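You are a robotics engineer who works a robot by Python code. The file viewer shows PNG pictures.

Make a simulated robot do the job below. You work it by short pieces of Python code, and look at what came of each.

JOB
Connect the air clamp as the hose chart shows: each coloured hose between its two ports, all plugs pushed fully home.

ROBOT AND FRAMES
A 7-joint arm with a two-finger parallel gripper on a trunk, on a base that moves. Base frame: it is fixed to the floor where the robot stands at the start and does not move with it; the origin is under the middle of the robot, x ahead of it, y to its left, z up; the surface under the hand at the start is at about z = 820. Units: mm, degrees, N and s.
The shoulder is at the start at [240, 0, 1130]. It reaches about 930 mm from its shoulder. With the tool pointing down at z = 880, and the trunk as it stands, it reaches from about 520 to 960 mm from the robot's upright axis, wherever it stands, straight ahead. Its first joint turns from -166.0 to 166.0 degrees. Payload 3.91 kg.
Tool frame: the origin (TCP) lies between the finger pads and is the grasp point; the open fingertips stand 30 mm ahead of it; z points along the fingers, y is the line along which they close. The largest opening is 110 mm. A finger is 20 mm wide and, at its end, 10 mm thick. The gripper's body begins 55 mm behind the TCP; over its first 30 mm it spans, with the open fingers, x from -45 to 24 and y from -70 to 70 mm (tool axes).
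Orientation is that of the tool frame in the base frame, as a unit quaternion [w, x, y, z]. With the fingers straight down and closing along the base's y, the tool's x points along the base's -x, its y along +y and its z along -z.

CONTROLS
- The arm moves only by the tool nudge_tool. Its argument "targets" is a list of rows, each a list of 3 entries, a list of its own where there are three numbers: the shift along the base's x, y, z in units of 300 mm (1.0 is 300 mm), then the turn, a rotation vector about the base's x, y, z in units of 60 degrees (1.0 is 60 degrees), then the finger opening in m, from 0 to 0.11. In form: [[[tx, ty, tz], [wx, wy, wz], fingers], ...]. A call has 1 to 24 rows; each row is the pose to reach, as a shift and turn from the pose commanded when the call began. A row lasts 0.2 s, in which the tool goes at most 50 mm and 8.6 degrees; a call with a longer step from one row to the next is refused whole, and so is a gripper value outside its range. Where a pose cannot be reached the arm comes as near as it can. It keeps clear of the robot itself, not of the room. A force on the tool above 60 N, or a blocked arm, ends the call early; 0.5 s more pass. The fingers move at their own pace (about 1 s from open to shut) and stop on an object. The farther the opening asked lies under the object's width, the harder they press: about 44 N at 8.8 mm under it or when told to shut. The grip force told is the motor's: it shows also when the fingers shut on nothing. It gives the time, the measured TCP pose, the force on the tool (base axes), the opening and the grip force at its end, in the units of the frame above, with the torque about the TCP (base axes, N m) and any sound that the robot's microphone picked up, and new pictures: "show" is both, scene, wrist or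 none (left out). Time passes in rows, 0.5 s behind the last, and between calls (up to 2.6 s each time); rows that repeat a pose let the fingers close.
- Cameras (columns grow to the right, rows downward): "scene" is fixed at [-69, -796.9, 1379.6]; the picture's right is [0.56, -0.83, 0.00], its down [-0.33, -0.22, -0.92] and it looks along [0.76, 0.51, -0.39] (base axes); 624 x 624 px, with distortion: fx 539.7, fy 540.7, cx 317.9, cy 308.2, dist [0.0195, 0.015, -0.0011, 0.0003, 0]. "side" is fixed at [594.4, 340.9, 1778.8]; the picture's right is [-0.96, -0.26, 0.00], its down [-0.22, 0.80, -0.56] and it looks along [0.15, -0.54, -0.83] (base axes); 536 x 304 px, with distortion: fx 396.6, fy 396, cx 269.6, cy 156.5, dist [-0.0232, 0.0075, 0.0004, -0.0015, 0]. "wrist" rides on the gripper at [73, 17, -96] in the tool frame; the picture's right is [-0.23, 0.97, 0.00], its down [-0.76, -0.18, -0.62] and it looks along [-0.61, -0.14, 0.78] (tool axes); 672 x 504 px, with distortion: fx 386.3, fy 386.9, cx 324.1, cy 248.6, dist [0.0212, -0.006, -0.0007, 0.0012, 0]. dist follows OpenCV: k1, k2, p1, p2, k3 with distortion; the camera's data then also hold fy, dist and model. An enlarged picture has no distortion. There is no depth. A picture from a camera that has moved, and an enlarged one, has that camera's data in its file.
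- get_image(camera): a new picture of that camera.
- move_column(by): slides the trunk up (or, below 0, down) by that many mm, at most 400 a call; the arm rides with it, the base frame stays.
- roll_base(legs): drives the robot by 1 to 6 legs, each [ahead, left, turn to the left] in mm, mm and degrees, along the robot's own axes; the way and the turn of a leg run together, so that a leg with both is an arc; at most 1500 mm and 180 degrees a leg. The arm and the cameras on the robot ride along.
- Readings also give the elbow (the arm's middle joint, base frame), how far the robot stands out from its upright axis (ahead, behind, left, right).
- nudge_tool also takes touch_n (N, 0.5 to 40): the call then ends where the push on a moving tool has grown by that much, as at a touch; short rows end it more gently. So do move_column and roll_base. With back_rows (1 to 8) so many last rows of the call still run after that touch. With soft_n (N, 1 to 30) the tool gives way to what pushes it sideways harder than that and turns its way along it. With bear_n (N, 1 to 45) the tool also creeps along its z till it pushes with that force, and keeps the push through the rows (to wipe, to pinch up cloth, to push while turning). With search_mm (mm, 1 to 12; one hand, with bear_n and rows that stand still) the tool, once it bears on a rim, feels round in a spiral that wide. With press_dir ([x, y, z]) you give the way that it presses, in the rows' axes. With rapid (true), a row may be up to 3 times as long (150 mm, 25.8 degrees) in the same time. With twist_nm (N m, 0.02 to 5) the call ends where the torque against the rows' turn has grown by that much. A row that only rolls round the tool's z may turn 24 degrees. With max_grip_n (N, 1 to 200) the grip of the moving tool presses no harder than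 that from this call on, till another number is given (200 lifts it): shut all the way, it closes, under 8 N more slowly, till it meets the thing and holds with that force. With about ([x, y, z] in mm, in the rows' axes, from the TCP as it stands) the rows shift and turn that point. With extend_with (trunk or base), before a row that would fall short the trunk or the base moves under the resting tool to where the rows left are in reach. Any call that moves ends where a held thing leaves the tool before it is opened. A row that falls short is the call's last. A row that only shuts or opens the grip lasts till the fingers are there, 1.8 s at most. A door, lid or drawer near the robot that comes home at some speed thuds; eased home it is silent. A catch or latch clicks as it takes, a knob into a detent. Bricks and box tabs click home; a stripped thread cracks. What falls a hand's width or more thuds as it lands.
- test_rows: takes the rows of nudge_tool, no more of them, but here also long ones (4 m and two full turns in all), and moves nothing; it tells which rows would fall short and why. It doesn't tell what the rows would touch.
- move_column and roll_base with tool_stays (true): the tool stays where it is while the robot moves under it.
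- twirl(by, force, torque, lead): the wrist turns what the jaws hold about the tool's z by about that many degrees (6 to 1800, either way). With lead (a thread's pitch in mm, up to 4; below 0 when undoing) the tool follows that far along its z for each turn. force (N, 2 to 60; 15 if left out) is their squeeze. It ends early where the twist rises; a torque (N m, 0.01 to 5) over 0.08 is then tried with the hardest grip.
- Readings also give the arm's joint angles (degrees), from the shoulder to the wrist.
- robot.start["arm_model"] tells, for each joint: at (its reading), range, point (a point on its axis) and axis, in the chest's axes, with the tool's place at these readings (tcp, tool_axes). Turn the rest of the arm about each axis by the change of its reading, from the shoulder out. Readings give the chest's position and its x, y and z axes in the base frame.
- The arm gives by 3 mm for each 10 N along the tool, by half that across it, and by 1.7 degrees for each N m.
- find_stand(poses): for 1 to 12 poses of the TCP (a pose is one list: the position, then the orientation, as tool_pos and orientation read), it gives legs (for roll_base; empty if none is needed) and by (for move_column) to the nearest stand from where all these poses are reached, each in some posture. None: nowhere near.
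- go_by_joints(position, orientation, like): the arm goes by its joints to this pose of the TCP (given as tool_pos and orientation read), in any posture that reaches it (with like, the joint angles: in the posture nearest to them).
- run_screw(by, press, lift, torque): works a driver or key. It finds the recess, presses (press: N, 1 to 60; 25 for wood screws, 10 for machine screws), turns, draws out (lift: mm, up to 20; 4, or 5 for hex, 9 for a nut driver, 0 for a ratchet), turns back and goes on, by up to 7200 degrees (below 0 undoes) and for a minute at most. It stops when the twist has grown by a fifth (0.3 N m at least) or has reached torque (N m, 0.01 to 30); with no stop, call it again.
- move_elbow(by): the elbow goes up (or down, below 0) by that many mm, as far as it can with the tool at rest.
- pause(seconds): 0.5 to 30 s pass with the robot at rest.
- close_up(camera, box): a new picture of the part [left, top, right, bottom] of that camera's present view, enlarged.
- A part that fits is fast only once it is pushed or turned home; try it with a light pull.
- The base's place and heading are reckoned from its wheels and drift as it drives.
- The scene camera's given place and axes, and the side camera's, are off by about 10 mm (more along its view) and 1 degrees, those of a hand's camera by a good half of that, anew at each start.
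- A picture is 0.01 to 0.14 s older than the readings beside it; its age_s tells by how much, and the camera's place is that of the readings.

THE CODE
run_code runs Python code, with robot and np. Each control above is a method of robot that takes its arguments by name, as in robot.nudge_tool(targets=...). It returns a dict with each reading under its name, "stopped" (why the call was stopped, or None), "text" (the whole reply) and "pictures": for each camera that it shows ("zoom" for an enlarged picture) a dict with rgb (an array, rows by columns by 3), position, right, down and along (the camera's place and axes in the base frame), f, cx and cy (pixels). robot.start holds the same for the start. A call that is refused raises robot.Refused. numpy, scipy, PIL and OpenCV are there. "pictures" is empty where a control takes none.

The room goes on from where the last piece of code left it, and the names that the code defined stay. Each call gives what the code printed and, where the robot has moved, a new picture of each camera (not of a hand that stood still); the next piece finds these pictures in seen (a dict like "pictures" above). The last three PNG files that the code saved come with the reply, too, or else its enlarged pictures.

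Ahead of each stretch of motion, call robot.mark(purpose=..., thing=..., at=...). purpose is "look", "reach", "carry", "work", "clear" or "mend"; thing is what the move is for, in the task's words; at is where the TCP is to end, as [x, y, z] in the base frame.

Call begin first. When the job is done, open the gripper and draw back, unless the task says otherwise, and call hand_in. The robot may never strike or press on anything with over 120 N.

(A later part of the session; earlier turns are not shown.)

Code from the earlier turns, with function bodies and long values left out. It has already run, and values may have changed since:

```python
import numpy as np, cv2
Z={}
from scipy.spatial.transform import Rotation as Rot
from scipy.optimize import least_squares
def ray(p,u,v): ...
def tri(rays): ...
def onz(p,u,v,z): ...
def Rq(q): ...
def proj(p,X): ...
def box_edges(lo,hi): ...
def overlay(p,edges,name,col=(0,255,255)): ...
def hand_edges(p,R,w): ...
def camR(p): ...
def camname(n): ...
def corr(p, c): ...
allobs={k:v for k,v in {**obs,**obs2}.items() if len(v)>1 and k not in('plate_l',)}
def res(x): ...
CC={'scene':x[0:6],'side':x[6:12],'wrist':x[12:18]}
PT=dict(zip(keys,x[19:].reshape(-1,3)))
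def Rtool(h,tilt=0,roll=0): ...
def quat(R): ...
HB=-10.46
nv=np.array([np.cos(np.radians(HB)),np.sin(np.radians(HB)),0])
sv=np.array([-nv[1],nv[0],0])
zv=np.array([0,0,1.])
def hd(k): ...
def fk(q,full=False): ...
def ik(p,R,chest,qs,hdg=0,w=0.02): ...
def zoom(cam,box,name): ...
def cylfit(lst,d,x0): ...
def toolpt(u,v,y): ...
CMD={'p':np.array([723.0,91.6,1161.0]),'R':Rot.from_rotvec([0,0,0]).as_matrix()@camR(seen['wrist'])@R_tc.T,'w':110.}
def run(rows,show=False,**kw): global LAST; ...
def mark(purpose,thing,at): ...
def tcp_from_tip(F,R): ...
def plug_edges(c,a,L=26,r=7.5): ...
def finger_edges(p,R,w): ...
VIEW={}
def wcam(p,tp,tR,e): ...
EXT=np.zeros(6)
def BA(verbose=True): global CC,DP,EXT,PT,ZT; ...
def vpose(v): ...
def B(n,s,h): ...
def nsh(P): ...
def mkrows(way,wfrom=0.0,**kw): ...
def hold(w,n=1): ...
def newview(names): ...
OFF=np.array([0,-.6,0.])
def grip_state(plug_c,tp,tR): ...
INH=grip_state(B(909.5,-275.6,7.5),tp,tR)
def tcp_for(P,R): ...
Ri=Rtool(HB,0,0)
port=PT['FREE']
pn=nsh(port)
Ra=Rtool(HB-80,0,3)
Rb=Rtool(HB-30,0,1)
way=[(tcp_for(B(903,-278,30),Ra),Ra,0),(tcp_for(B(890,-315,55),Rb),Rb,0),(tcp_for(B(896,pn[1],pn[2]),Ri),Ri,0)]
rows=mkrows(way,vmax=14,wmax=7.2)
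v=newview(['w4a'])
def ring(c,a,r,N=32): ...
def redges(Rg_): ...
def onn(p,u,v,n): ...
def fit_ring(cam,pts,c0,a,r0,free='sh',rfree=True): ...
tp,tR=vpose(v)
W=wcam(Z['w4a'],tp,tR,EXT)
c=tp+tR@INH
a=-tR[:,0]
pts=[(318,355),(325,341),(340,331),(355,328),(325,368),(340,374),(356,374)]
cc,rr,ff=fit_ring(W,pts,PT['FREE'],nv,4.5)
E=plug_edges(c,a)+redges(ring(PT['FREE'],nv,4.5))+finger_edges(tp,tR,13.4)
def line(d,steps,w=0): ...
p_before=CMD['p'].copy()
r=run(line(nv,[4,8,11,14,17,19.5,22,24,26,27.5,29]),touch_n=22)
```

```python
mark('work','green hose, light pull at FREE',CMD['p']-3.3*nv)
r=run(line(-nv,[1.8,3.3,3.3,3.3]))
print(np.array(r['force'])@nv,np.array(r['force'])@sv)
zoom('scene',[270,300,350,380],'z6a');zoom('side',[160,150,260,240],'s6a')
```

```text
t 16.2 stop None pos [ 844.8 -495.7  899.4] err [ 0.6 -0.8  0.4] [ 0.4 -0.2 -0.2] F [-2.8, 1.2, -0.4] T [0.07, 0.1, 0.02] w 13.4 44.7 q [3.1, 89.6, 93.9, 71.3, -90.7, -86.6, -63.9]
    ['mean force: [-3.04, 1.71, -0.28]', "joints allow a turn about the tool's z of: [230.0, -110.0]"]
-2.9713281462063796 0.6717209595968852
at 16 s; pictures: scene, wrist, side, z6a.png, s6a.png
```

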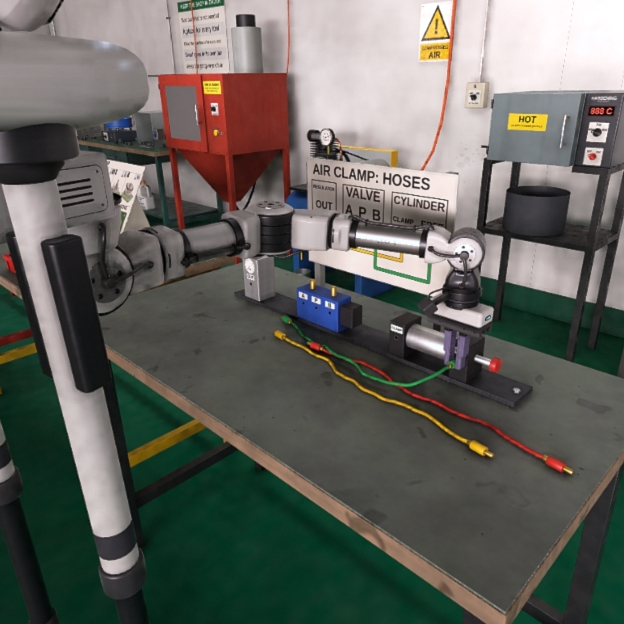

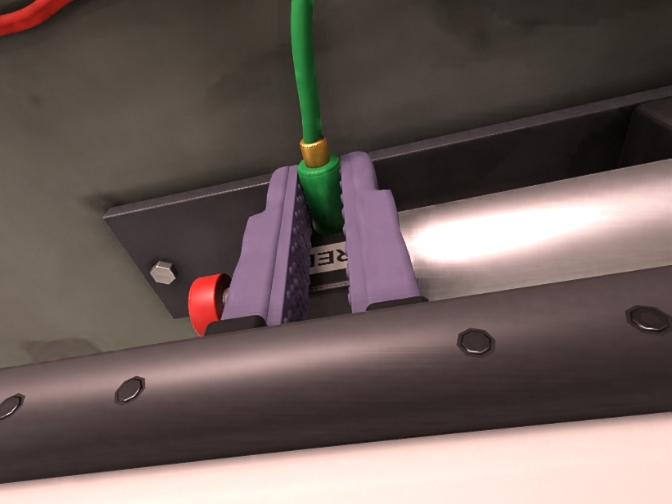

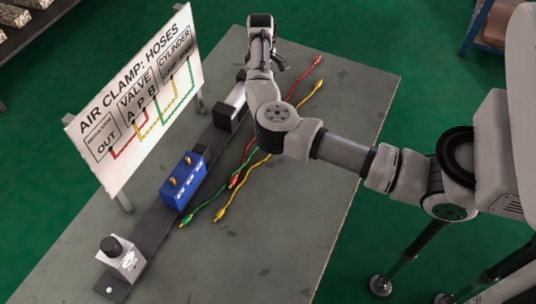

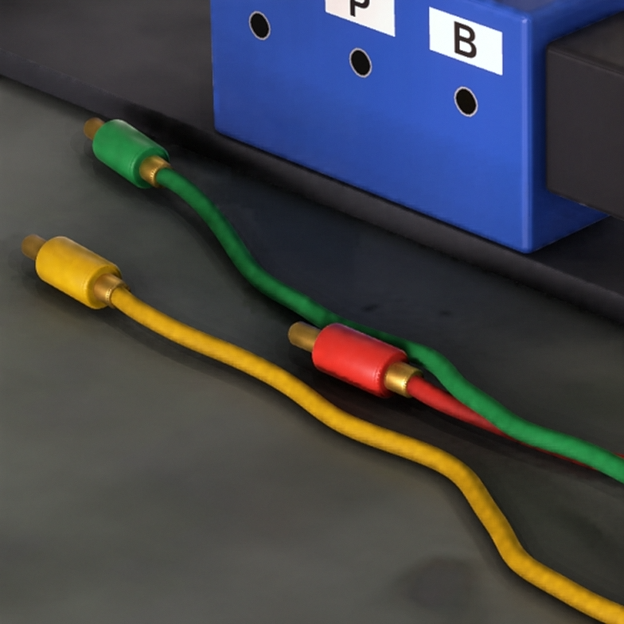

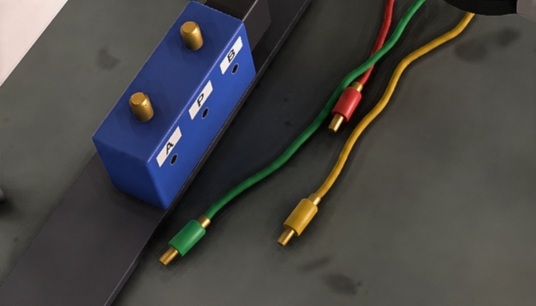

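```python
r=run(line(-nv,[1.8,3.3,3.3,3.3]))
print(np.array(r['force'])@nv,np.array(r['force'])@sv)
def fixcam(n): return corr(Z[n],CC[camname(n)])
def loc(lst):
    X,e=tri([ray(fixcam(n),u,v) for n,u,v in lst]); 
    return X,e
def locz(lst,z=827.5): return np.mean([onz(fixcam(n),u,v,z) for n,u,v in lst],axis=0)
for nm,l in (('g1',[('z6a',131,153),('s6a',187,237)]),('g1t',[('z6a',91,127),('s6a',164,261)]),('g1f',[('z6a',163,175),('s6a',208,218)]),('r1',[('z6a',359,358),('s6a',347,103)]),('r1t',[('z6a',295,332),('s6a',333,128)]),('y1',[('z6a',79,272),('s6a',301,216)]),('y1t',[('z6a',29,245),('s6a',282,242)])):
    X,e=loc(l);print(nm,nsh(X),np.array(e),nsh(locz(l)));PT[nm+'_n']=locz(l)
d=PT['g1t_n']-PT['g1f_n'];print(np.degrees(np.arctan2(d[1],d[0]))-HB)
```

```text
t 17.1 stop None pos [ 844.6 -495.6  899.2] err [ 3.6 -1.3  0.2] [ 0.1 -0.5 -0.2] F [3.6, -1.4, -1.3] T [-0.03, -0.06, -0.03] w 13.4 44.2 q [2.8, 89.7, 93.9, 71.9, -90.4, -86.2, -64.3]
    ['mean force: [3.19, -1.57, -0.68]', "joints allow a turn about the tool's z of: [230.0, -110.0]"]
3.794343468020019 -0.7231581062906053
g1 [908.5 135.5   7.9] [0.3 0.3] [908.8 135.6   7.5]
g1t [913.5 160.2   8.1] [0.3 0.3] [914.  160.5   7.5]
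g1f [902.6 114.6   8.2] [0.2 0.2] [903.3 115.1   7.5]
r1 [853.  -22.6   9. ] [0.5 0.5] [854.2 -22.1   7.5]
r1t [852.2   3.    9.1] [0.4 0.4] [853.4   3.5   7.5]
y1 [837.7  82.1   7.8] [0.2 0.2] [837.9  82.2   7.5]
y1t [840.  107.6   7.9] [0.3 0.3] [840.3 107.8   7.5]
76.68591144960445
at 17 s; pictures: scene, wrist, side
```

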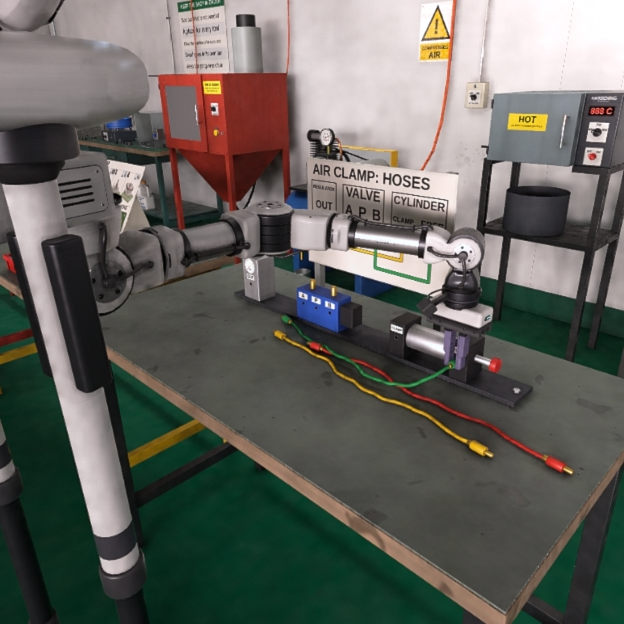

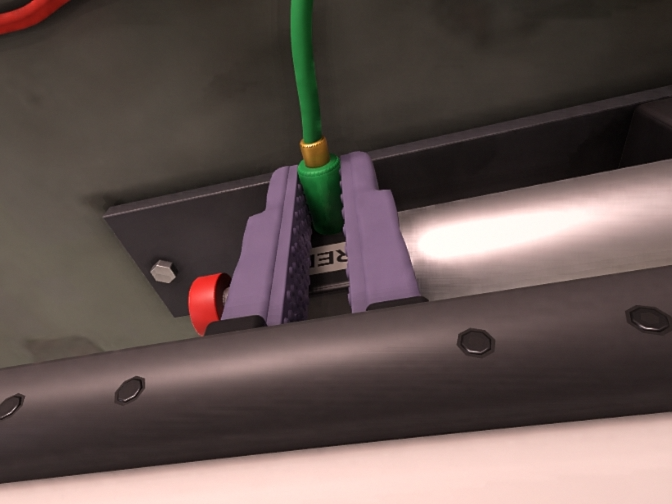

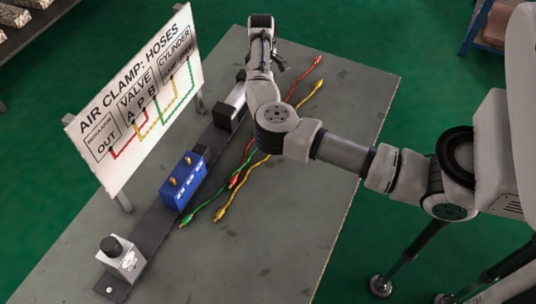

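```python
def boxpts(lo,hi,st=4):
    g=[np.linspace(a,b,max(2,int(np.ceil((b-a)/st))+1)) for a,b in zip(lo,hi)]
    P=np.stack(np.meshgrid(*g,indexing='ij'),-1).reshape(-1,3)
    m=np.zeros(len(P),bool)
    for i in range(3): m|=np.isclose(P[:,i],lo[i])|np.isclose(P[:,i],hi[i])
    return P[m]
def hand_pts(w):
    H={}
    f=np.vstack([boxpts((-10,w/2,3),(10,w/2+10,27),2.5),boxpts((-10,w/2,27),(10,w/2+7,30),2.5),boxpts((-10.5,w/2,-55),(10.5,w/2+15,3),3)])
    H['fing']=np.vstack([f,f*[1,-1,1]])
    H['rail']=boxpts((-18,-70,-76),(24,70,-55));H['cover']=np.vstack([boxpts((-22,-64,-110),(24,64,-76)),boxpts((-45,-22,-110),(-15,22,-66))])
    H['cam']=boxpts((60,-8,-135),(112,45,-85),6)
    H['wrist']=boxpts((-50,-50,-260),(50,50,-110),10)
    return H
BOX={'plate':((932,-453,0),(1000,383,10)),'valve':((933,-14,0),(982,127,90)),'sol':((938,-55,20),(978,-14,78)),'reg':((933,272,0),(993,338,133)),'knob':((943,285,0),(983,325,170)),
'cap1':((933,-203,0),(995,-165,91)),'cap2':((933,-353,0),(995,-315,91)),'barrel':((938,-315,0),(990,-203,81)),'sil1':((951,83,0),(965,97,113)),'sil2':((951,13,0),(965,27,113)),'chart':((1048,-240,0),(1075,210,400)),'table':((536,-640,-30),(1200,600,0))}
def clear(p,R,w,extra={},top=4,pr=True):
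    out=[]
    for hn,P in hand_pts(w).items():
        Q=p+P@R.T;Q=np.c_[Q@nv,Q@sv,Q[:,2]-820]
        for bn,(lo,hi) in {**BOX,**extra}.items():
            d=np.maximum(np.array(lo)-Q,Q-np.array(hi));dd=np.linalg.norm(np.maximum(d,0),axis=1)+np.minimum(d.max(1),0)
            out.append((round(float(dd.min()),1),hn,bn))
    out.sort()
    if pr: print(out[:top])
    return out
def rowposes(rows):
    return [(CMD['p']+np.array(r[0])*300,Rot.from_rotvec(np.radians(np.array(r[1])*60)).as_matrix()@CMD['R'],r[2]*1000) for r in rows]
def pathclear(rows,extra={}):
    print([clear(p+OFF,R,max(w,13),extra,pr=False)[0] for p,R,w in rowposes(rows)])
g1=PT['g1_n']
for hdg,roll in ((77,-10),(80,-10),(82,-11)):
    R=Rtool(HB+hdg,0,roll);a=-R[:,0]
    F=g1-2*a+R[:,2]*4+R[:,1]*1.5
    print(nsh(F));clear(tcp_from_tip(F,R),R,21,top=6)
```

```text
[907.6 133.8   3.3]
[(0.3, 'fing', 'table'), (1.3, 'rail', 'sil1'), (3.0, 'fing', 'plate'), (4.3, 'rail', 'valve'), (5.9, 'fing', 'valve'), (8.6, 'cover', 'sil1')]
[907.7 133.8   3.3]
[(0.3, 'fing', 'table'), (3.2, 'fing', 'plate'), (3.7, 'rail', 'sil1'), (4.3, 'rail', 'valve'), (5.8, 'fing', 'valve'), (8.7, 'cover', 'sil1')]
[907.8 133.7   3.3]
[(-0.1, 'fing', 'table'), (3.4, 'fing', 'plate'), (4.9, 'rail', 'valve'), (5.7, 'rail', 'sil1'), (6.1, 'fing', 'valve'), (10.6, 'cover', 'sil1')]
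at 17 s; pictures: none, as the robot has not moved
```

```python
mark('clear','green hose plug in FREE',CMD['p']+45*zv-12*nv)
r=run(hold(22))
Rg=Rtool(HB+81,0,-10);a=-Rg[:,0]
Fg=g1-2*a+Rg[:,2]*3.7+Rg[:,1]*1.5
pre=tcp_from_tip(Fg-42*Rg[:,2],Rg)-OFF
up=CMD['p']+38*zv-8*nv
mark('reach','green hose, left plug',tcp_from_tip(Fg,Rg))
R1=Rtool(HB+12,0,-1);R2=Rtool(HB+66,0,-8)
way=[(up,CMD['R'],22),(B(885,-250,150),R1,22),(B(875,85,135),R2,22),(pre,Rg,22)]
rows=mkrows(way)
print(len(rows),robot.test_rows(targets=rows)['text']);pathclear(rows)
```

```text
t 17.9 stop None pos [ 841.1 -495.   898.9] err [ 0.1 -0.7 -0.1] [-0.1 -0.1 -0.1] F [0.8, 0.2, 0.3] T [0.01, 0.02, 0.02] w 22.4 0.0 q [2.6, 90.4, 94.7, 72.3, -91.8, -85.5, -64.3]
    ['mean force: [1.77, -0.42, -0.21]', "joints allow a turn about the tool's z of: [230.0, -110.0]"]
15 every row is in reach
[(10.4, 'fing', 'cap2'), (17.1, 'fing', 'cap2'), (35.4, 'fing', 'cap2'), (55.9, 'fing', 'barrel'), (51.9, 'fing', 'cap1'), (51.3, 'fing', 'cap1'), (62.4, 'fing', 'cap1'), (69.1, 'fing', 'sol'), (55.4, 'fing', 'valve'), (47.8, 'fing', 'valve'), (43.6, 'fing', 'valve'), (38.3, 'fing', 'valve'), (24.0, 'fing', 'valve'), (15.2, 'fing', 'valve'), (12.5, 'fing', 'valve')]
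at 18 s; pictures: scene, wrist, side
```

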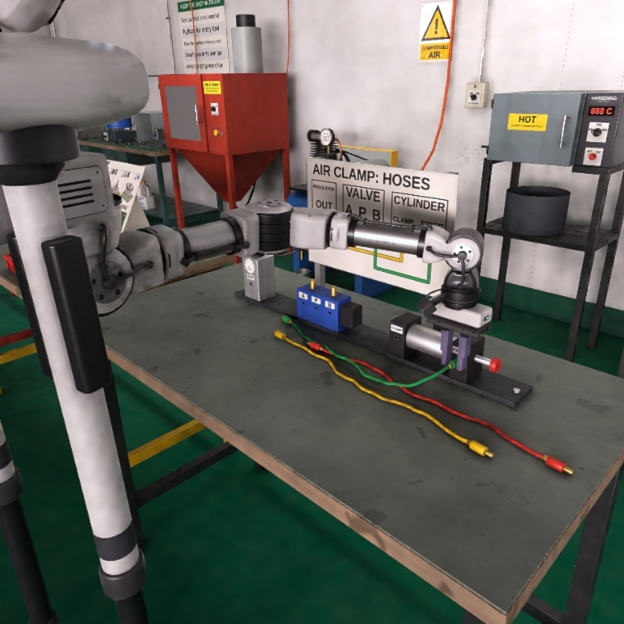

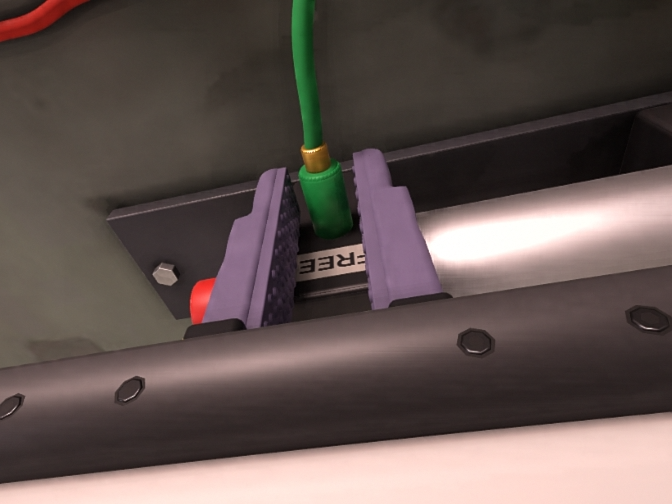

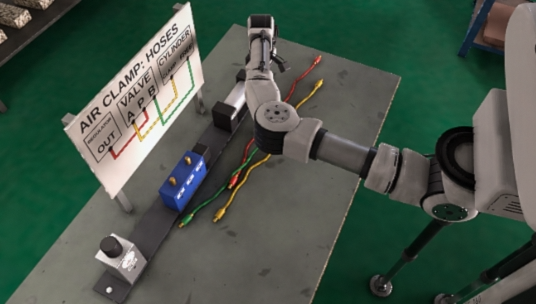

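```python
way=[(CMD['p']+22*zv-2*nv,CMD['R'],22),(CMD['p']+48*zv-10*nv,CMD['R'],22),(B(885,-250,150),R1,22),(B(875,85,135),R2,22),(pre,Rg,22)]
rows=mkrows(way)
for p,R,w in rowposes(rows)[:4]: print(nsh(p))
r=run(rows)
zoom('wrist',[250,75,420,225],'w7a');v=newview(['w7a'])
W=wcam(Z['w7a'],*vpose(v),EXT)
overlay(W,plug_edges(g1,PT['g1t_n']-PT['g1f_n'],L=25)+finger_edges(*vpose(v),22)+[(B(933,100,10),B(933,180,10))],'o1')
zoom('scene',[430,340,480,390],'z7a')
```

```text
[ 915.6 -333.4   94.1]
[ 907.  -333.5  126. ]
[ 898.4 -309.9  141.4]
[ 887.7 -263.9  149.4]
t 21.5 stop None pos [905.  -28.4 894.4] err [-0.1  0.1 -0.1] [0.4 0.2 0.2] F [0.2, -0.3, -0.4] T [0.0, -0.02, 0.01] w 22.4 0.0 q [-58.7, 90.7, 94.5, 98.3, -86.3, -76.4, -110.9]
    ["joints allow a turn about the tool's z of: [280.0, -60.0]"]
at 22 s; pictures: scene, wrist, side, w7a.png, o1.png, z7a.png
```

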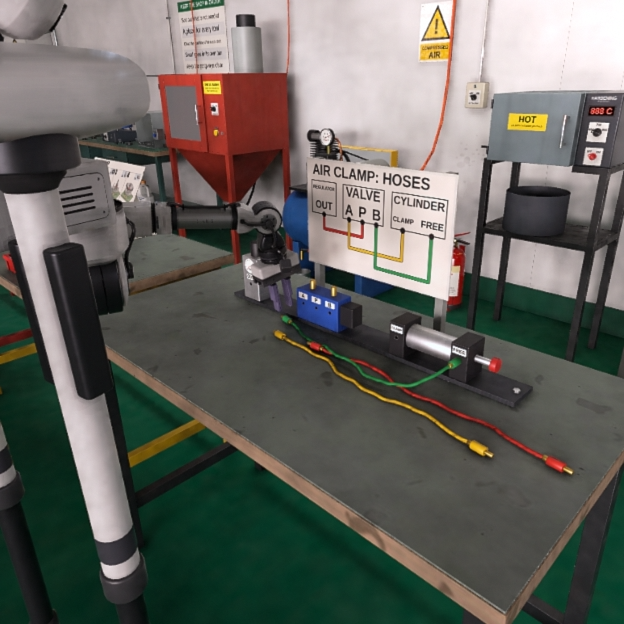

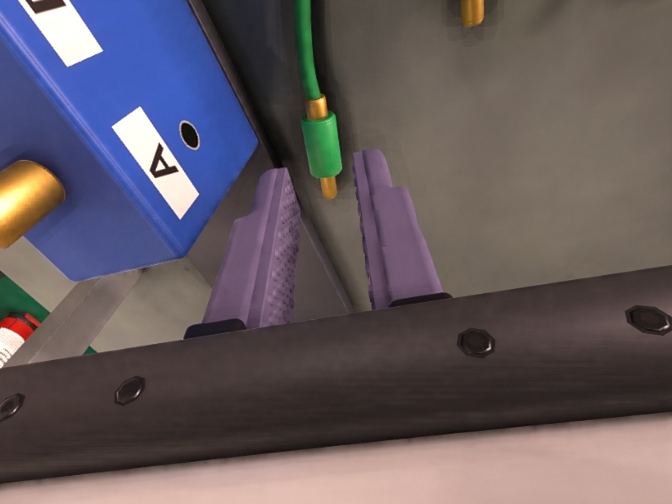

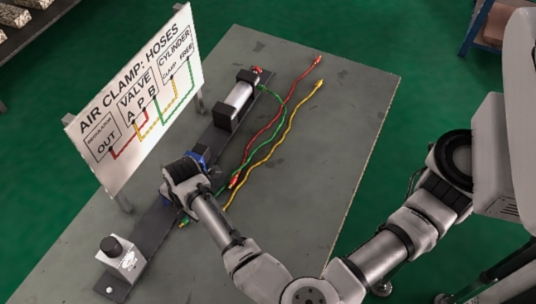

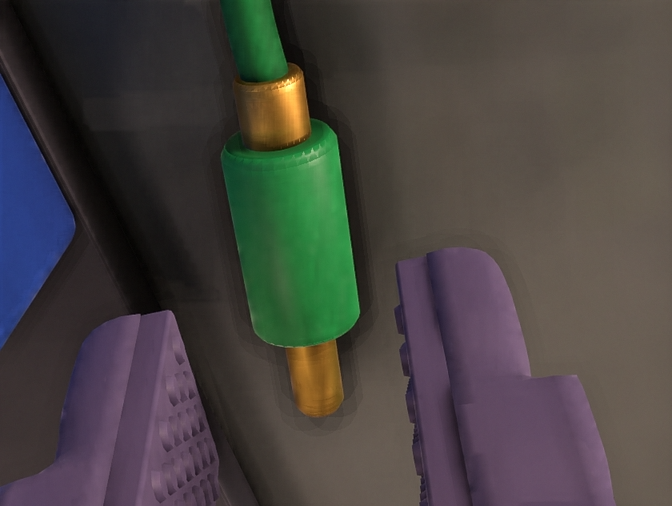

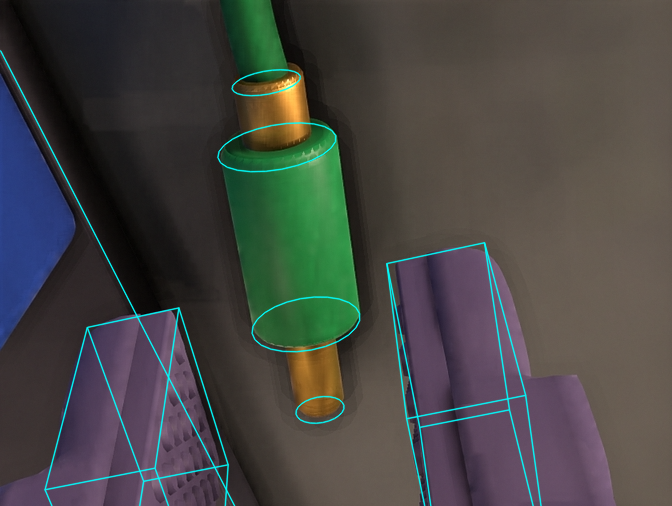

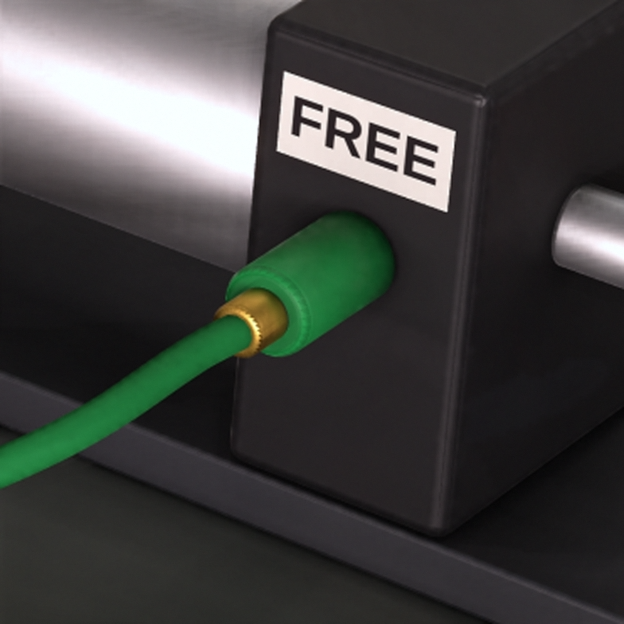

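```python
zoom('wrist',[0,60,290,290],'w7b');VIEW['w7b']=v
W=wcam(Z['w7b'],*vpose(v),EXT)
E=[(B(*a),B(*b)) for a,b in box_edges(*BOX['valve'])]+redges(ring(PT['A'],nv,4.5))
E=[(a,b) for a,b in E if min((a-W['position'])@W['along'],(b-W['position'])@W['along'])>20]
sil=[B(958+6*np.cos(k),90+6*np.sin(k),112) for k in np.linspace(0,6.3,20)];sil0=[p-22*zv for p in sil]
overlay(W,E+redges(np.array(sil))+redges(np.array(sil0)),'o1')
```

```text
at 22 s; pictures: w7b.png, o1.png
```

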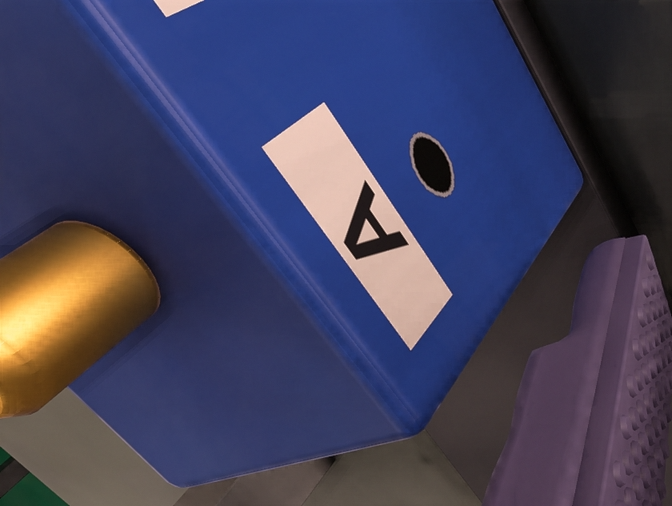

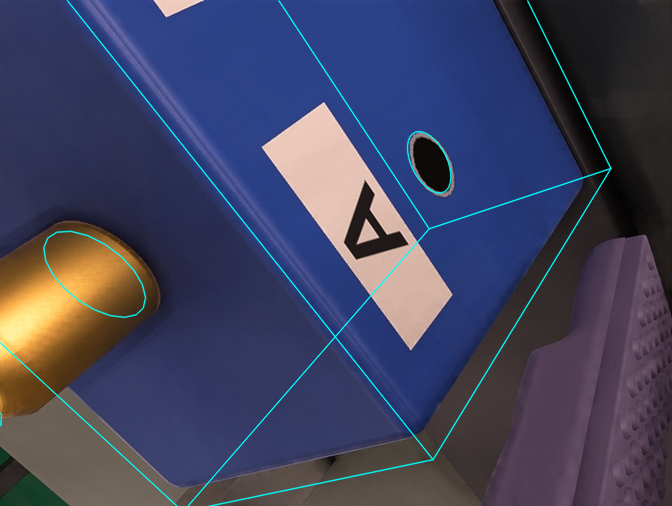

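```python
allobs['A'].append(('w7b',432.5,164.5))
g1=g1-0.4*a+0.2*Rg[:,1]
Fg=g1-2*a+Rg[:,2]*3.9+Rg[:,1]*1.5
print(nsh(Fg))
rows=mkrows([(tcp_from_tip(Fg,Rg)-OFF,Rg,22)],vmax=5,ease=False)
r=run(rows,touch_n=4)
if not r['stopped']:
    r=run(hold(0))
zoom('wrist',[255,125,425,265],'w8a');v=newview(['w8a'])
zoom('scene',[265,290,320,345],'z8a')
```

```text
[907.4 133.4   3.4]
t 23.8 stop None pos [911.4 -33.9 852.3] err [-0.3 -2.7 -0.6] [ 0.5  0.1 -0. ] F [0.5, 0.7, -0.7] T [0.01, 0.0, 0.03] w 22.4 0.1 q [-57.1, 87.0, 97.2, 96.1, -82.4, -74.2, -110.8]
    ["joints allow a turn about the tool's z of: [280.0, -60.0]"]
t 24.6 stop None pos [911.9 -33.5 852.3] err [ 0.2 -2.3 -0.6] [ 0.5  0.1 -0. ] F [0.4, -0.5, 0.5] T [0.0, 0.0, -0.03] w 13.4 44.2 q [-57.1, 87.0, 97.1, 96.0, -82.4, -74.2, -110.7]
    ['mean force: [0.12, -0.26, 0.06]', "joints allow a turn about the tool's z of: [280.0, -60.0]"]
at 25 s; pictures: scene, wrist, side, w8a.png, z8a.png
```

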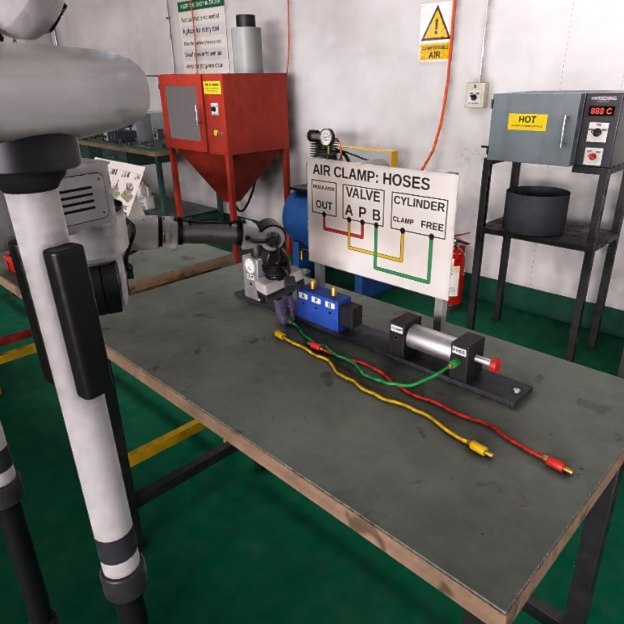

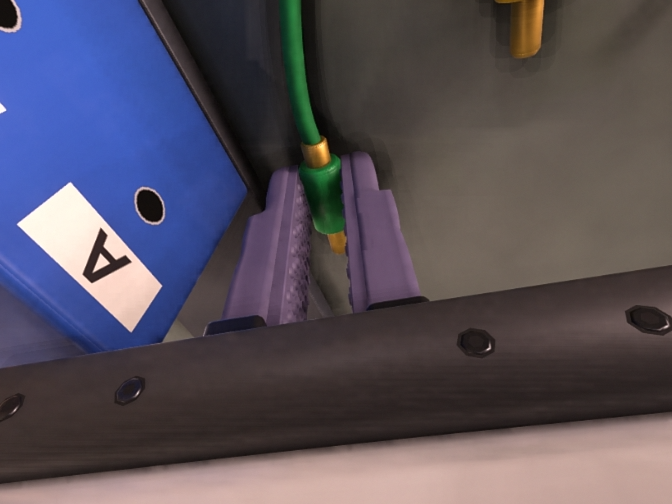

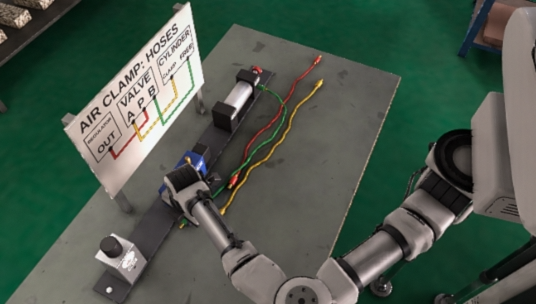

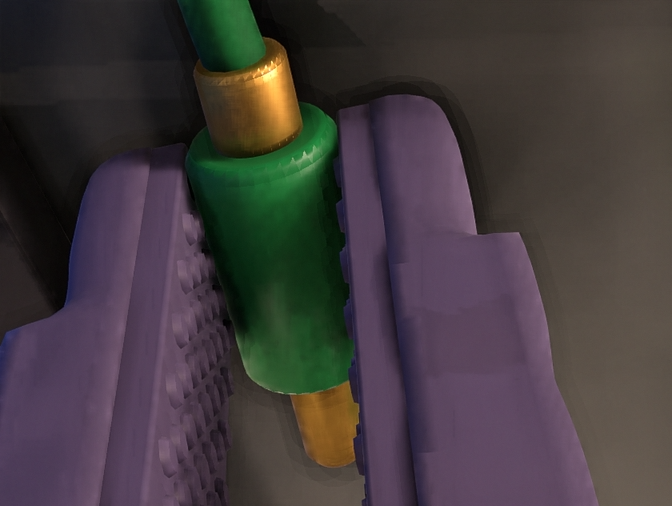

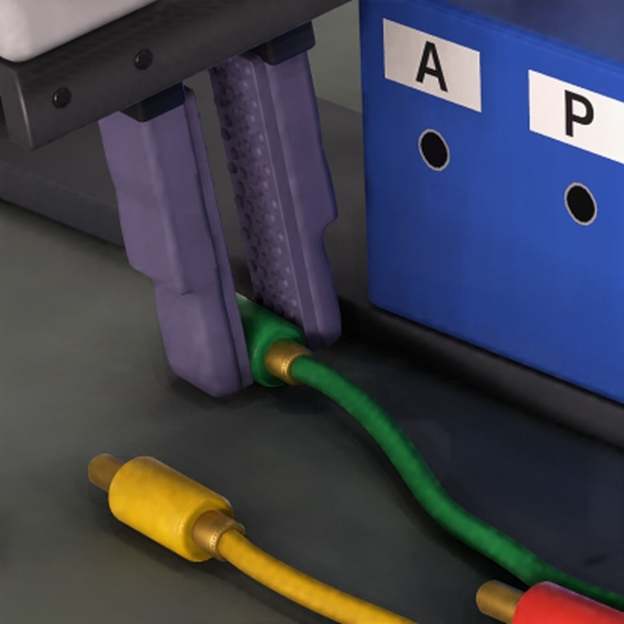

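```python
def toolcam(name): return wcam(Z[name],np.zeros(3),np.eye(3),EXT)
def on_toolz(name,u,v,z):
    o,d=ray(toolcam(name),u,v);return o+d*(z-o[2])/d[2]
for nm,z,pts in (('w3b',24.5,[(260,140),(305,397),(333,472)]),('w8a',25.9,[(262,141),(303,394),(333,467)])):
    print(nm,[on_toolz(nm,u,vv,zz) for (u,vv),zz in zip(pts,(z,z-6.3,z-2.8))])
INH=np.array([-2.6,0,25.9])
port=PT['B'];pn=nsh(port);print(pn)
mark('carry','green hose, left plug to B',tcp_for(port-12*nv,Ri))
Ra=Rtool(HB+78,0,-9);Rb=Rtool(HB+50,0,-5);Rc=Rtool(HB+15,0,-1)
way=[(tcp_for(B(898,133,50),Ra),Ra,0),(tcp_for(B(845,95,145),Rb),Rb,0),(tcp_for(B(830,30,130),Rc),Rc,0),(tcp_for(B(870,pn[1],68),Ri),Ri,0),(tcp_for(B(895,pn[1],pn[2]),Ri),Ri,0)]
rows=mkrows(way,vmax=28,wmax=7)
print(len(rows),robot.test_rows(targets=rows)['text']);pathclear(rows)
r=run(rows)
zoom('wrist',[255,160,425,320],'w9a');zoom('scene',[290,285,360,355],'z9a')
v=newview(['w9a'])
tp,tR=vpose(v);W=wcam(Z['w9a'],tp,tR,EXT)
E=plug_edges(tp+tR@INH,-tR[:,0],L=24.5)+redges(ring(port,nv,4.5))
overlay(W,E,'o1')
```

```text
w3b [array([11.2,  0.4, 24.5]), array([-14.1,  -0.9,  18.2]), array([-27.3,  -0.6,  21.7])]
w8a [array([10.4,  0.4, 25.9]), array([-14.8,  -1.2,  19.6]), array([-27.7,  -0.7,  23.1])]
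[933.3  10.5  54.7]
17 every row is in reach
[(3.3, 'rail', 'sil1'), (15.7, 'fing', 'valve'), (22.7, 'fing', 'valve'), (36.6, 'fing', 'valve'), (60.4, 'fing', 'valve'), (81.5, 'fing', 'valve'), (90.7, 'fing', 'valve'), (94.9, 'fing', 'valve'), (98.2, 'fing', 'valve'), (100.2, 'fing', 'valve'), (100.7, 'fing', 'valve'), (99.4, 'fing', 'valve'), (90.0, 'fing', 'valve'), (73.2, 'fing', 'valve'), (55.5, 'fing', 'valve'), (39.0, 'fing', 'valve'), (30.1, 'fing', 'valve')]
t 28.5 stop None pos [ 879.6 -152.1  900.2] err [ 0.1 -1.  -0.4] [ 0.2 -0.2  0.1] F [0.0, 0.3, -0.1] T [0.0, 0.02, 0.01] w 13.4 44.2 q [-43.8, 90.7, 93.5, 98.0, -89.9, -86.5, -44.0]
    ["joints allow a turn about the tool's z of: [210.0, -140.0]"]
at 29 s; pictures: scene, wrist, side, w9a.png, z9a.png, o1.png
```

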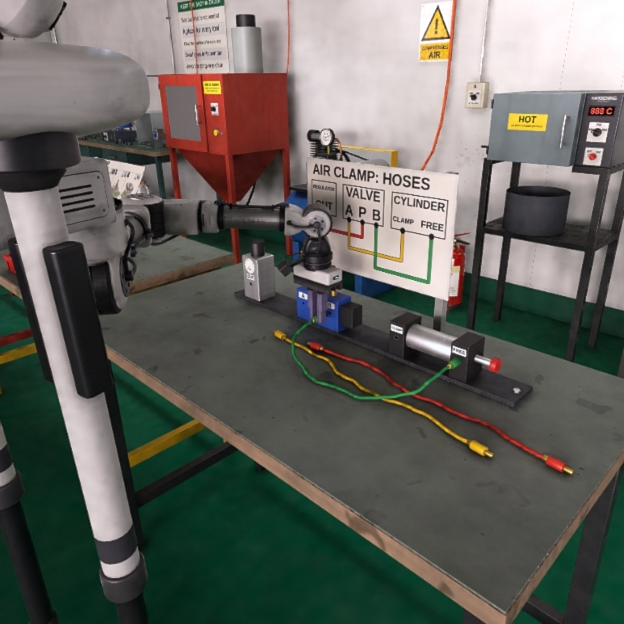

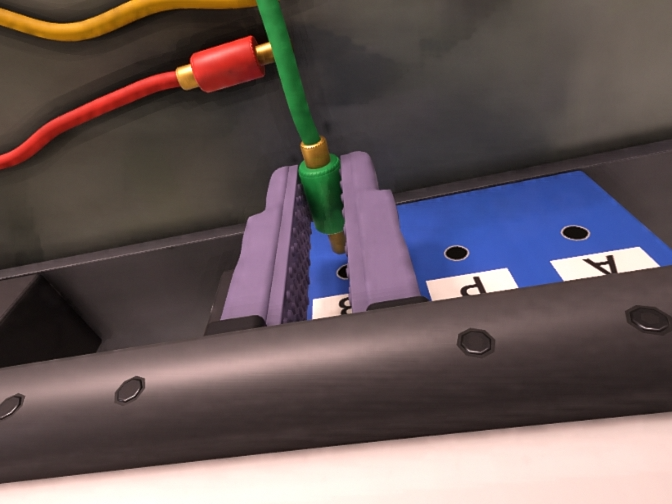

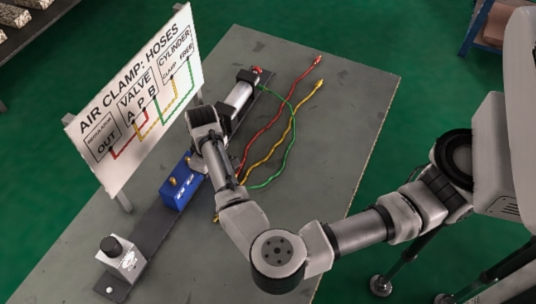

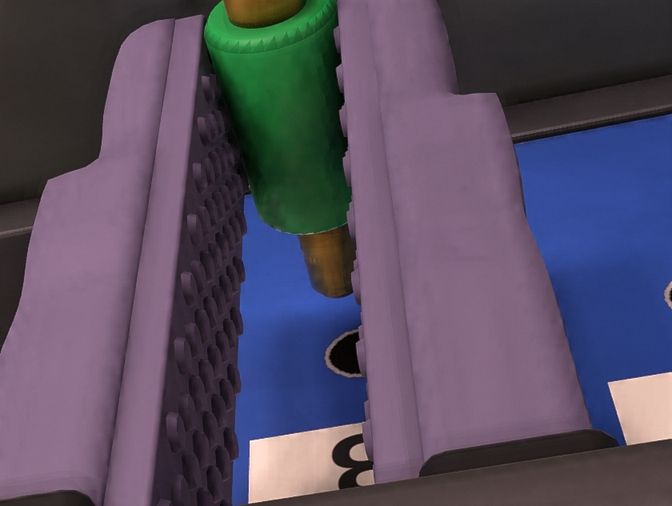

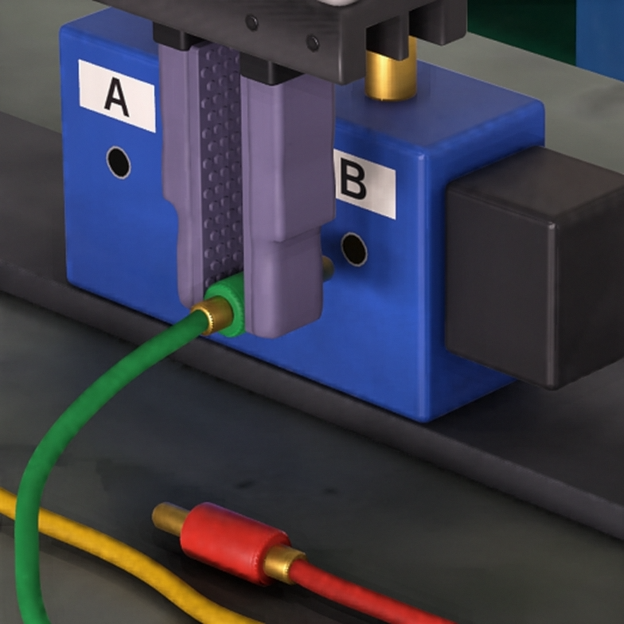

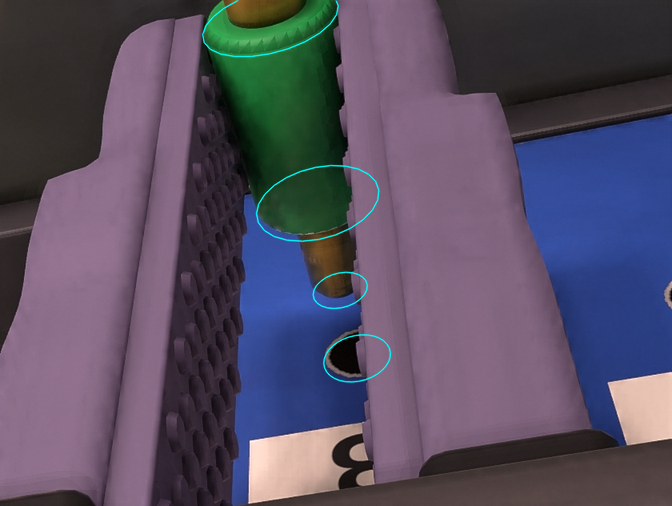

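```python
pts=[(326,354),(331,343),(342,335),(356,331),(332,366),(344,373),(359,375)]
cc,rr,ff=fit_ring(W,pts,PT['B'],nv,4.5);print(nsh(cc),rr,ff, 'plug',nsh(tp+tR@INH))
allobs['B']+=[('w9a',*proj(W,cc)[0]),('z9a',354,249)];allobs['A'].append(('z9a',118.5,162))
W4=wcam(Z['w4a'],*vpose(VIEW['w4a']),EXT)
c4,_,_=fit_ring(W4,[(318,355),(325,341),(340,331),(355,328),(325,368),(340,374),(356,374)],PT['FREE'],nv,4.5)
allobs['FREE'].append(('w4a',*proj(W4,c4)[0]))
zoom('wrist',[425,190,605,290],'w9b');VIEW['w9b']=v
def darkblob(name,u,v,rad=45,thr=40):
    im=Z[name]['rgb'].astype(int).max(2)<thr
    n,lab,st,ce=cv2.connectedComponentsWithStats(im.astype(np.uint8))
    k=lab[int(v),int(u)];return ce[k],st[k]
W=wcam(Z['w9b'],tp,tR,EXT)
for k in ('P','A'):
    u=proj(W,PT[k])[0];c,st=darkblob('w9b',*u);print(k,u,c,st,nsh(onn(W,*c,PT[k]@nv)));allobs[k].append(('w9b',*c))
BA()
```

```text
[933.3  10.8  53.6] 4.347830211566982 [ 0.7  0.8  0.1  0.9  1.3  0.5  1.1 -0.2] plug [895.   10.6  54.7]
P [111.8 304.6] [118.2 301.9] [  79  278   80   49 2997] [932.4  55.7  54.9]
A [556. 229.] [561.7 226.2] [ 516  203   92   48 3348] [932.8 100.4  54.5]
cost 27.062024241275246 ext [-4.47, -2.34, 1.4, -0.01, 0.26, -0.09] sd [0.47, 0.46, 0.58, 0.14, 0.15, 0.12, 0.86] zt 819.7551381851781
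0 [1.01, -0.91, -0.15, 0.01, -0.01, 0.0]
1 [-0.13, 0.13, 0.07, 0.01, 0.01, -0.01]
2 [-0.05, 0.08, -0.1, 0.01, 0.0, 0.01]
3 [0.0, -0.0, -0.0, -0.0, 0.0, -0.0]
4 [0.03, 0.1, -0.0, 0.0, -0.0, 0.0]
5 [0.02, -0.04, 0.01, -0.0, -0.0, -0.0]
6 [0.0, 0.0, 0.0, 0.0, -0.0, 0.0]
7 [0.08, -0.23, 0.08, -0.01, -0.0, 0.0]
OUT [933.  304.7  54.3]
A [932.8 100.2  54.6]
P [932.4  55.5  54.9]
B [933.   10.7  54.4]
CLAMP [ 932.9 -184.4   54.4]
FREE [ 932.9 -334.1   54.4]
g1 [911.3 281.9   7.5]
g1t [911.4 308.2   7.2]
g2 [ 912.8 -275.9    7.2]
g2t [ 912.7 -302.     7.5]
y1 [837.5  83.2   7.3]
y1t [840.6 109.5   6.8]
y2 [ 773.3 -471.     7.4]
y2t [ 771.1 -496.2    7.2]
r1 [885.2 -23.3   7.6]
r1t [887.8   2.    6.9]
r2 [ 820.5 -576.6    7.2]
r2t [ 818.2 -601.9    7.2]
[ 0.3  0.   1.   0.6 -0.2 -0.5 -0.1  0.9 -0.8  0.1  0.5 -0.4 -1.1 -0.   0.8 -0.1  0.4 -0.4 -0.9 -0.  -0.5 -0.6 -0.2 -0.   0.   0.8 -0. ]
at 29 s; pictures: w9b.png
```

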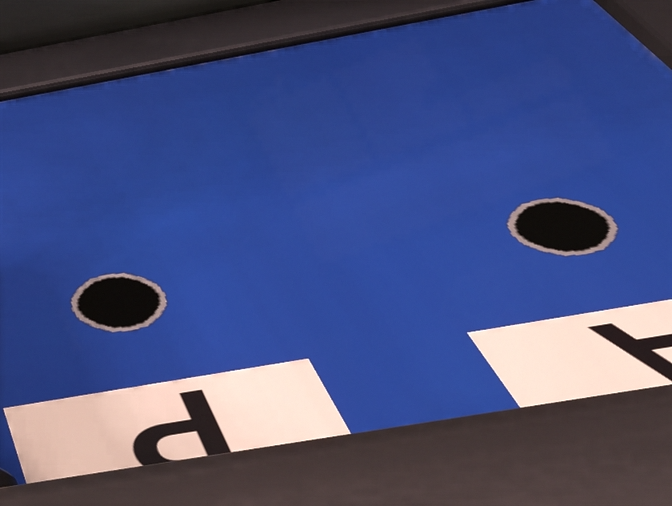

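```python
def push(thing,dist,corr_=np.zeros(3)):
    mark('work',thing,CMD['p']+dist*nv)
    st=[s for s in np.arange(4,dist-5,4.0)]+[dist-4,dist-1.5,dist+1,dist+3,dist+4.8]
    rows=[[[float(x) for x in (nv*s+corr_*min(1,s/6))/300],[0.,0.,0.],0.] for s in st]
    p=CMD['p'].copy();r=run(rows,touch_n=24)
    F=np.array(r['force']);print('went',nsh(np.array(r['tool_pos']))-nsh(p),'F n,s,z',F@nv,F@sv,F[2]);return r
def pull(d=7.4):
    r=run(line(-nv,[d*.5,d,d,d]));F=np.array(r.get('mean force',r['force']));print('pull F n,s,z',F@nv,F@sv,F[2]);return r
r=push('green hose, push plug into B',25.5,0.3*sv-0.2*zv)
if 'snap' in r['text'] and not r['stopped']:
    r=pull()
zoom('scene',[290,295,350,355],'z10a')
```

```text
t 30.8 stop None pos [ 904.6 -157.   902. ] err [-4.7 -0.7  1.6] [0.3 0.4 0.2] F [-14.8, 4.9, 1.0] T [0.09, 0.26, -0.01] w 13.4 44.0 q [-40.1, 90.2, 93.0, 91.1, -90.4, -87.7, -40.7]
    ["joints allow a turn about the tool's z of: [210.0, -130.0]", 'heard: snap']
went [25.8 -1.2  1.4] F n,s,z -15.443642301213071 2.1316454846390984 1.0
t 31.6 stop None pos [ 904.1 -156.9  901.6] err [ 2.1 -1.9  1.2] [ 0.2 -0.5  0.2] F [2.7, -0.2, 0.3] T [-0.03, -0.08, -0.02] w 13.4 44.1 q [-40.9, 90.1, 92.8, 92.4, -89.5, -87.0, -41.3]
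    ['mean force: [2.86, -0.36, 0.75]', "joints allow a turn about the tool's z of: [210.0, -130.0]"]
pull F n,s,z 2.8778298663841264 0.16521277234984408 0.75
at 32 s; pictures: scene, wrist, side, z10a.png
```

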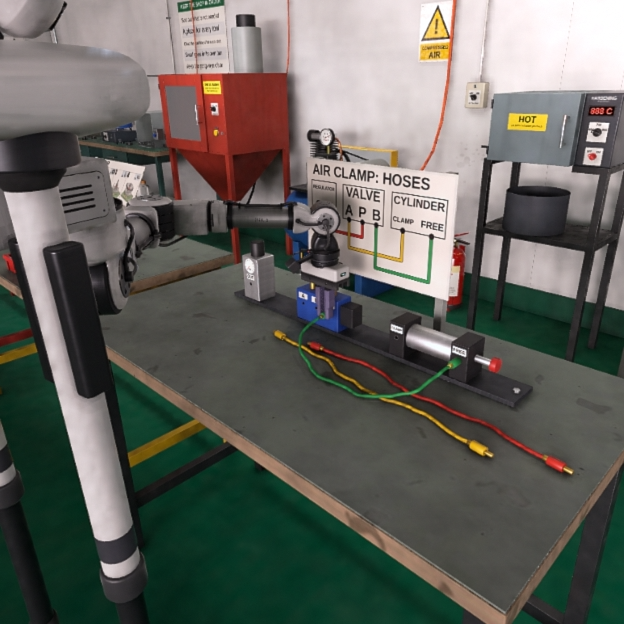

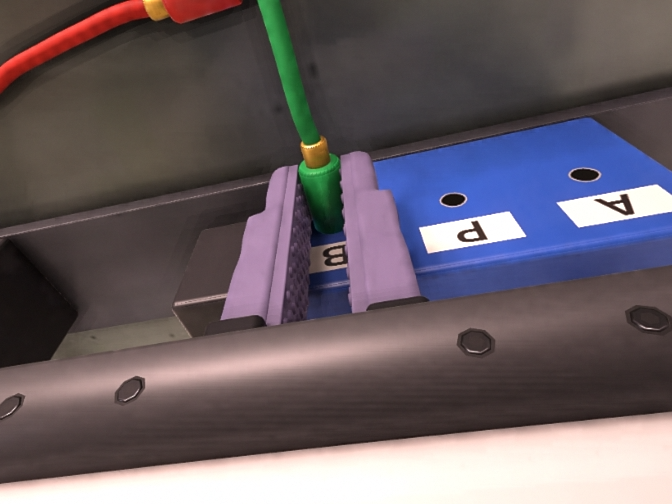

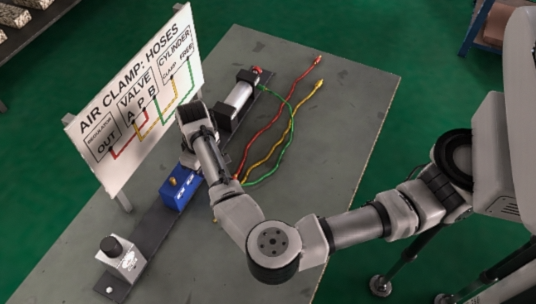

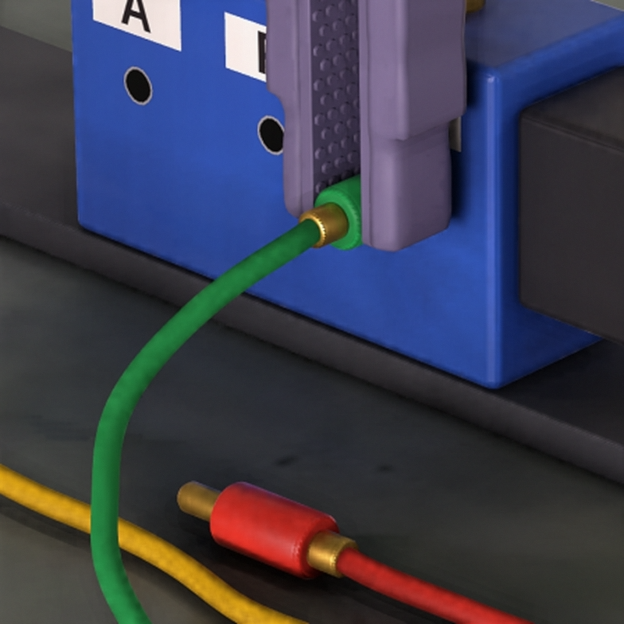

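```python
zoom('scene',[262,315,322,375],'z11a')
E=plug_edges(PT['y1'],PT['y1t']-PT['y1'],L=24.5)+plug_edges(PT['r1_n'],PT['r1t_n']-PT['r1_n'],L=24.5)
overlay(fixcam('z11a'),E,'o1')
```

```text
at 32 s; pictures: z11a.png, o1.png
```

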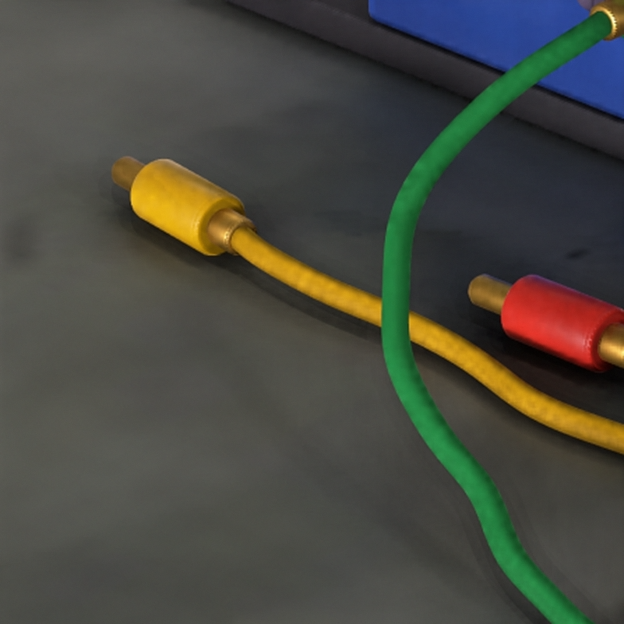

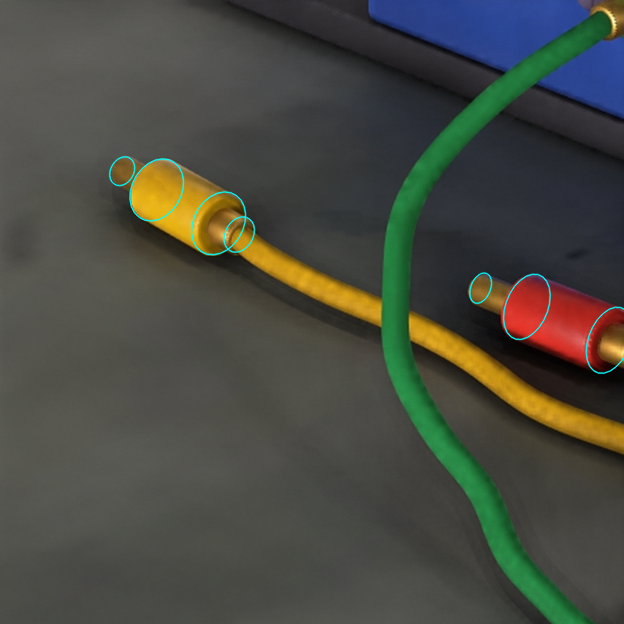

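```python
def heading(d): return float(np.degrees(np.arctan2(d[1],d[0])))
def grasp_tip(c,R,tilt=0,back=2.0,hlow=1.8):
    a=-R[:,0].copy();a[2]=0;a/=np.linalg.norm(a);t=np.radians(tilt)
    d=(7.5-hlow-10*np.sin(t))/np.cos(t)
    return c-back*a+d*R[:,2]
mark('clear','green hose plug in B',CMD['p']+40*zv-8*nv)
r=run(hold(26))
y1=PT['y1'].copy();y1[2]=827.5;hy=heading(PT['y1t']-PT['y1'])
Rg=Rtool(hy);Fg=grasp_tip(y1,Rg)
mark('reach','yellow hose, left plug',tcp_from_tip(Fg,Rg))
pre=tcp_from_tip(Fg+26*zv,Rg)-OFF
way=[(CMD['p']+24*zv-3*nv,CMD['R'],26),(tcp_from_tip(B(885,35,92),Ri),Rtool(HB+28),26),(tcp_from_tip(B(845,78,65),Ri),Rtool(hy-14),26),(pre,Rg,26)]
rows=mkrows(way,vmax=25)
print(len(rows),robot.test_rows(targets=rows)['text']);pathclear(rows,{'gB':((850,-5,0),(933,19,63))})
r=run(rows)
zoom('wrist',[250,95,420,245],'w12a');v=newview(['w12a'])
W=wcam(Z['w12a'],*vpose(v),EXT)
overlay(W,plug_edges(y1,PT['y1t']-PT['y1'],L=24.5),'o1')
zoom('scene',[295,295,345,345],'z12a')
```

```text
t 32.7 stop None pos [ 902.7 -155.3  901.3] err [ 0.7 -0.3  0.9] [-0.1 -0.2  0.1] F [0.3, 0.3, 0.6] T [0.02, -0.03, 0.0] w 25.2 0.1 q [-41.1, 89.9, 92.8, 92.6, -89.8, -87.0, -41.3]
    ['mean force: [2.54, -0.3, 0.76]', "joints allow a turn about the tool's z of: [210.0, -130.0]"]
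16 every row is in reach
[(-1.4, 'fing', 'gB'), (11.1, 'fing', 'valve'), (14.6, 'fing', 'valve'), (18.3, 'fing', 'valve'), (22.7, 'fing', 'valve'), (27.3, 'fing', 'valve'), (28.7, 'fing', 'gB'), (27.4, 'fing', 'gB'), (27.5, 'fing', 'gB'), (29.8, 'fing', 'gB'), (33.7, 'fing', 'gB'), (37.8, 'fing', 'gB'), (41.7, 'fing', 'gB'), (43.8, 'rail', 'sil1'), (34.9, 'fing', 'table'), (27.8, 'fing', 'table')]
t 36.3 stop None pos [838.2 -73.  878.7] err [ 0.1 -1.4  0.9] [ 0.1  0.1 -0. ] F [-0.4, -0.8, 0.8] T [0.01, 0.02, 0.04] w 25.2 0.1 q [-57.0, 90.6, 96.9, 106.7, -88.6, -83.3, -122.5]
    ["joints allow a turn about the tool's z of: [290.0, -50.0]"]
at 36 s; pictures: scene, wrist, side, w12a.png, o1.png, z12a.png
```

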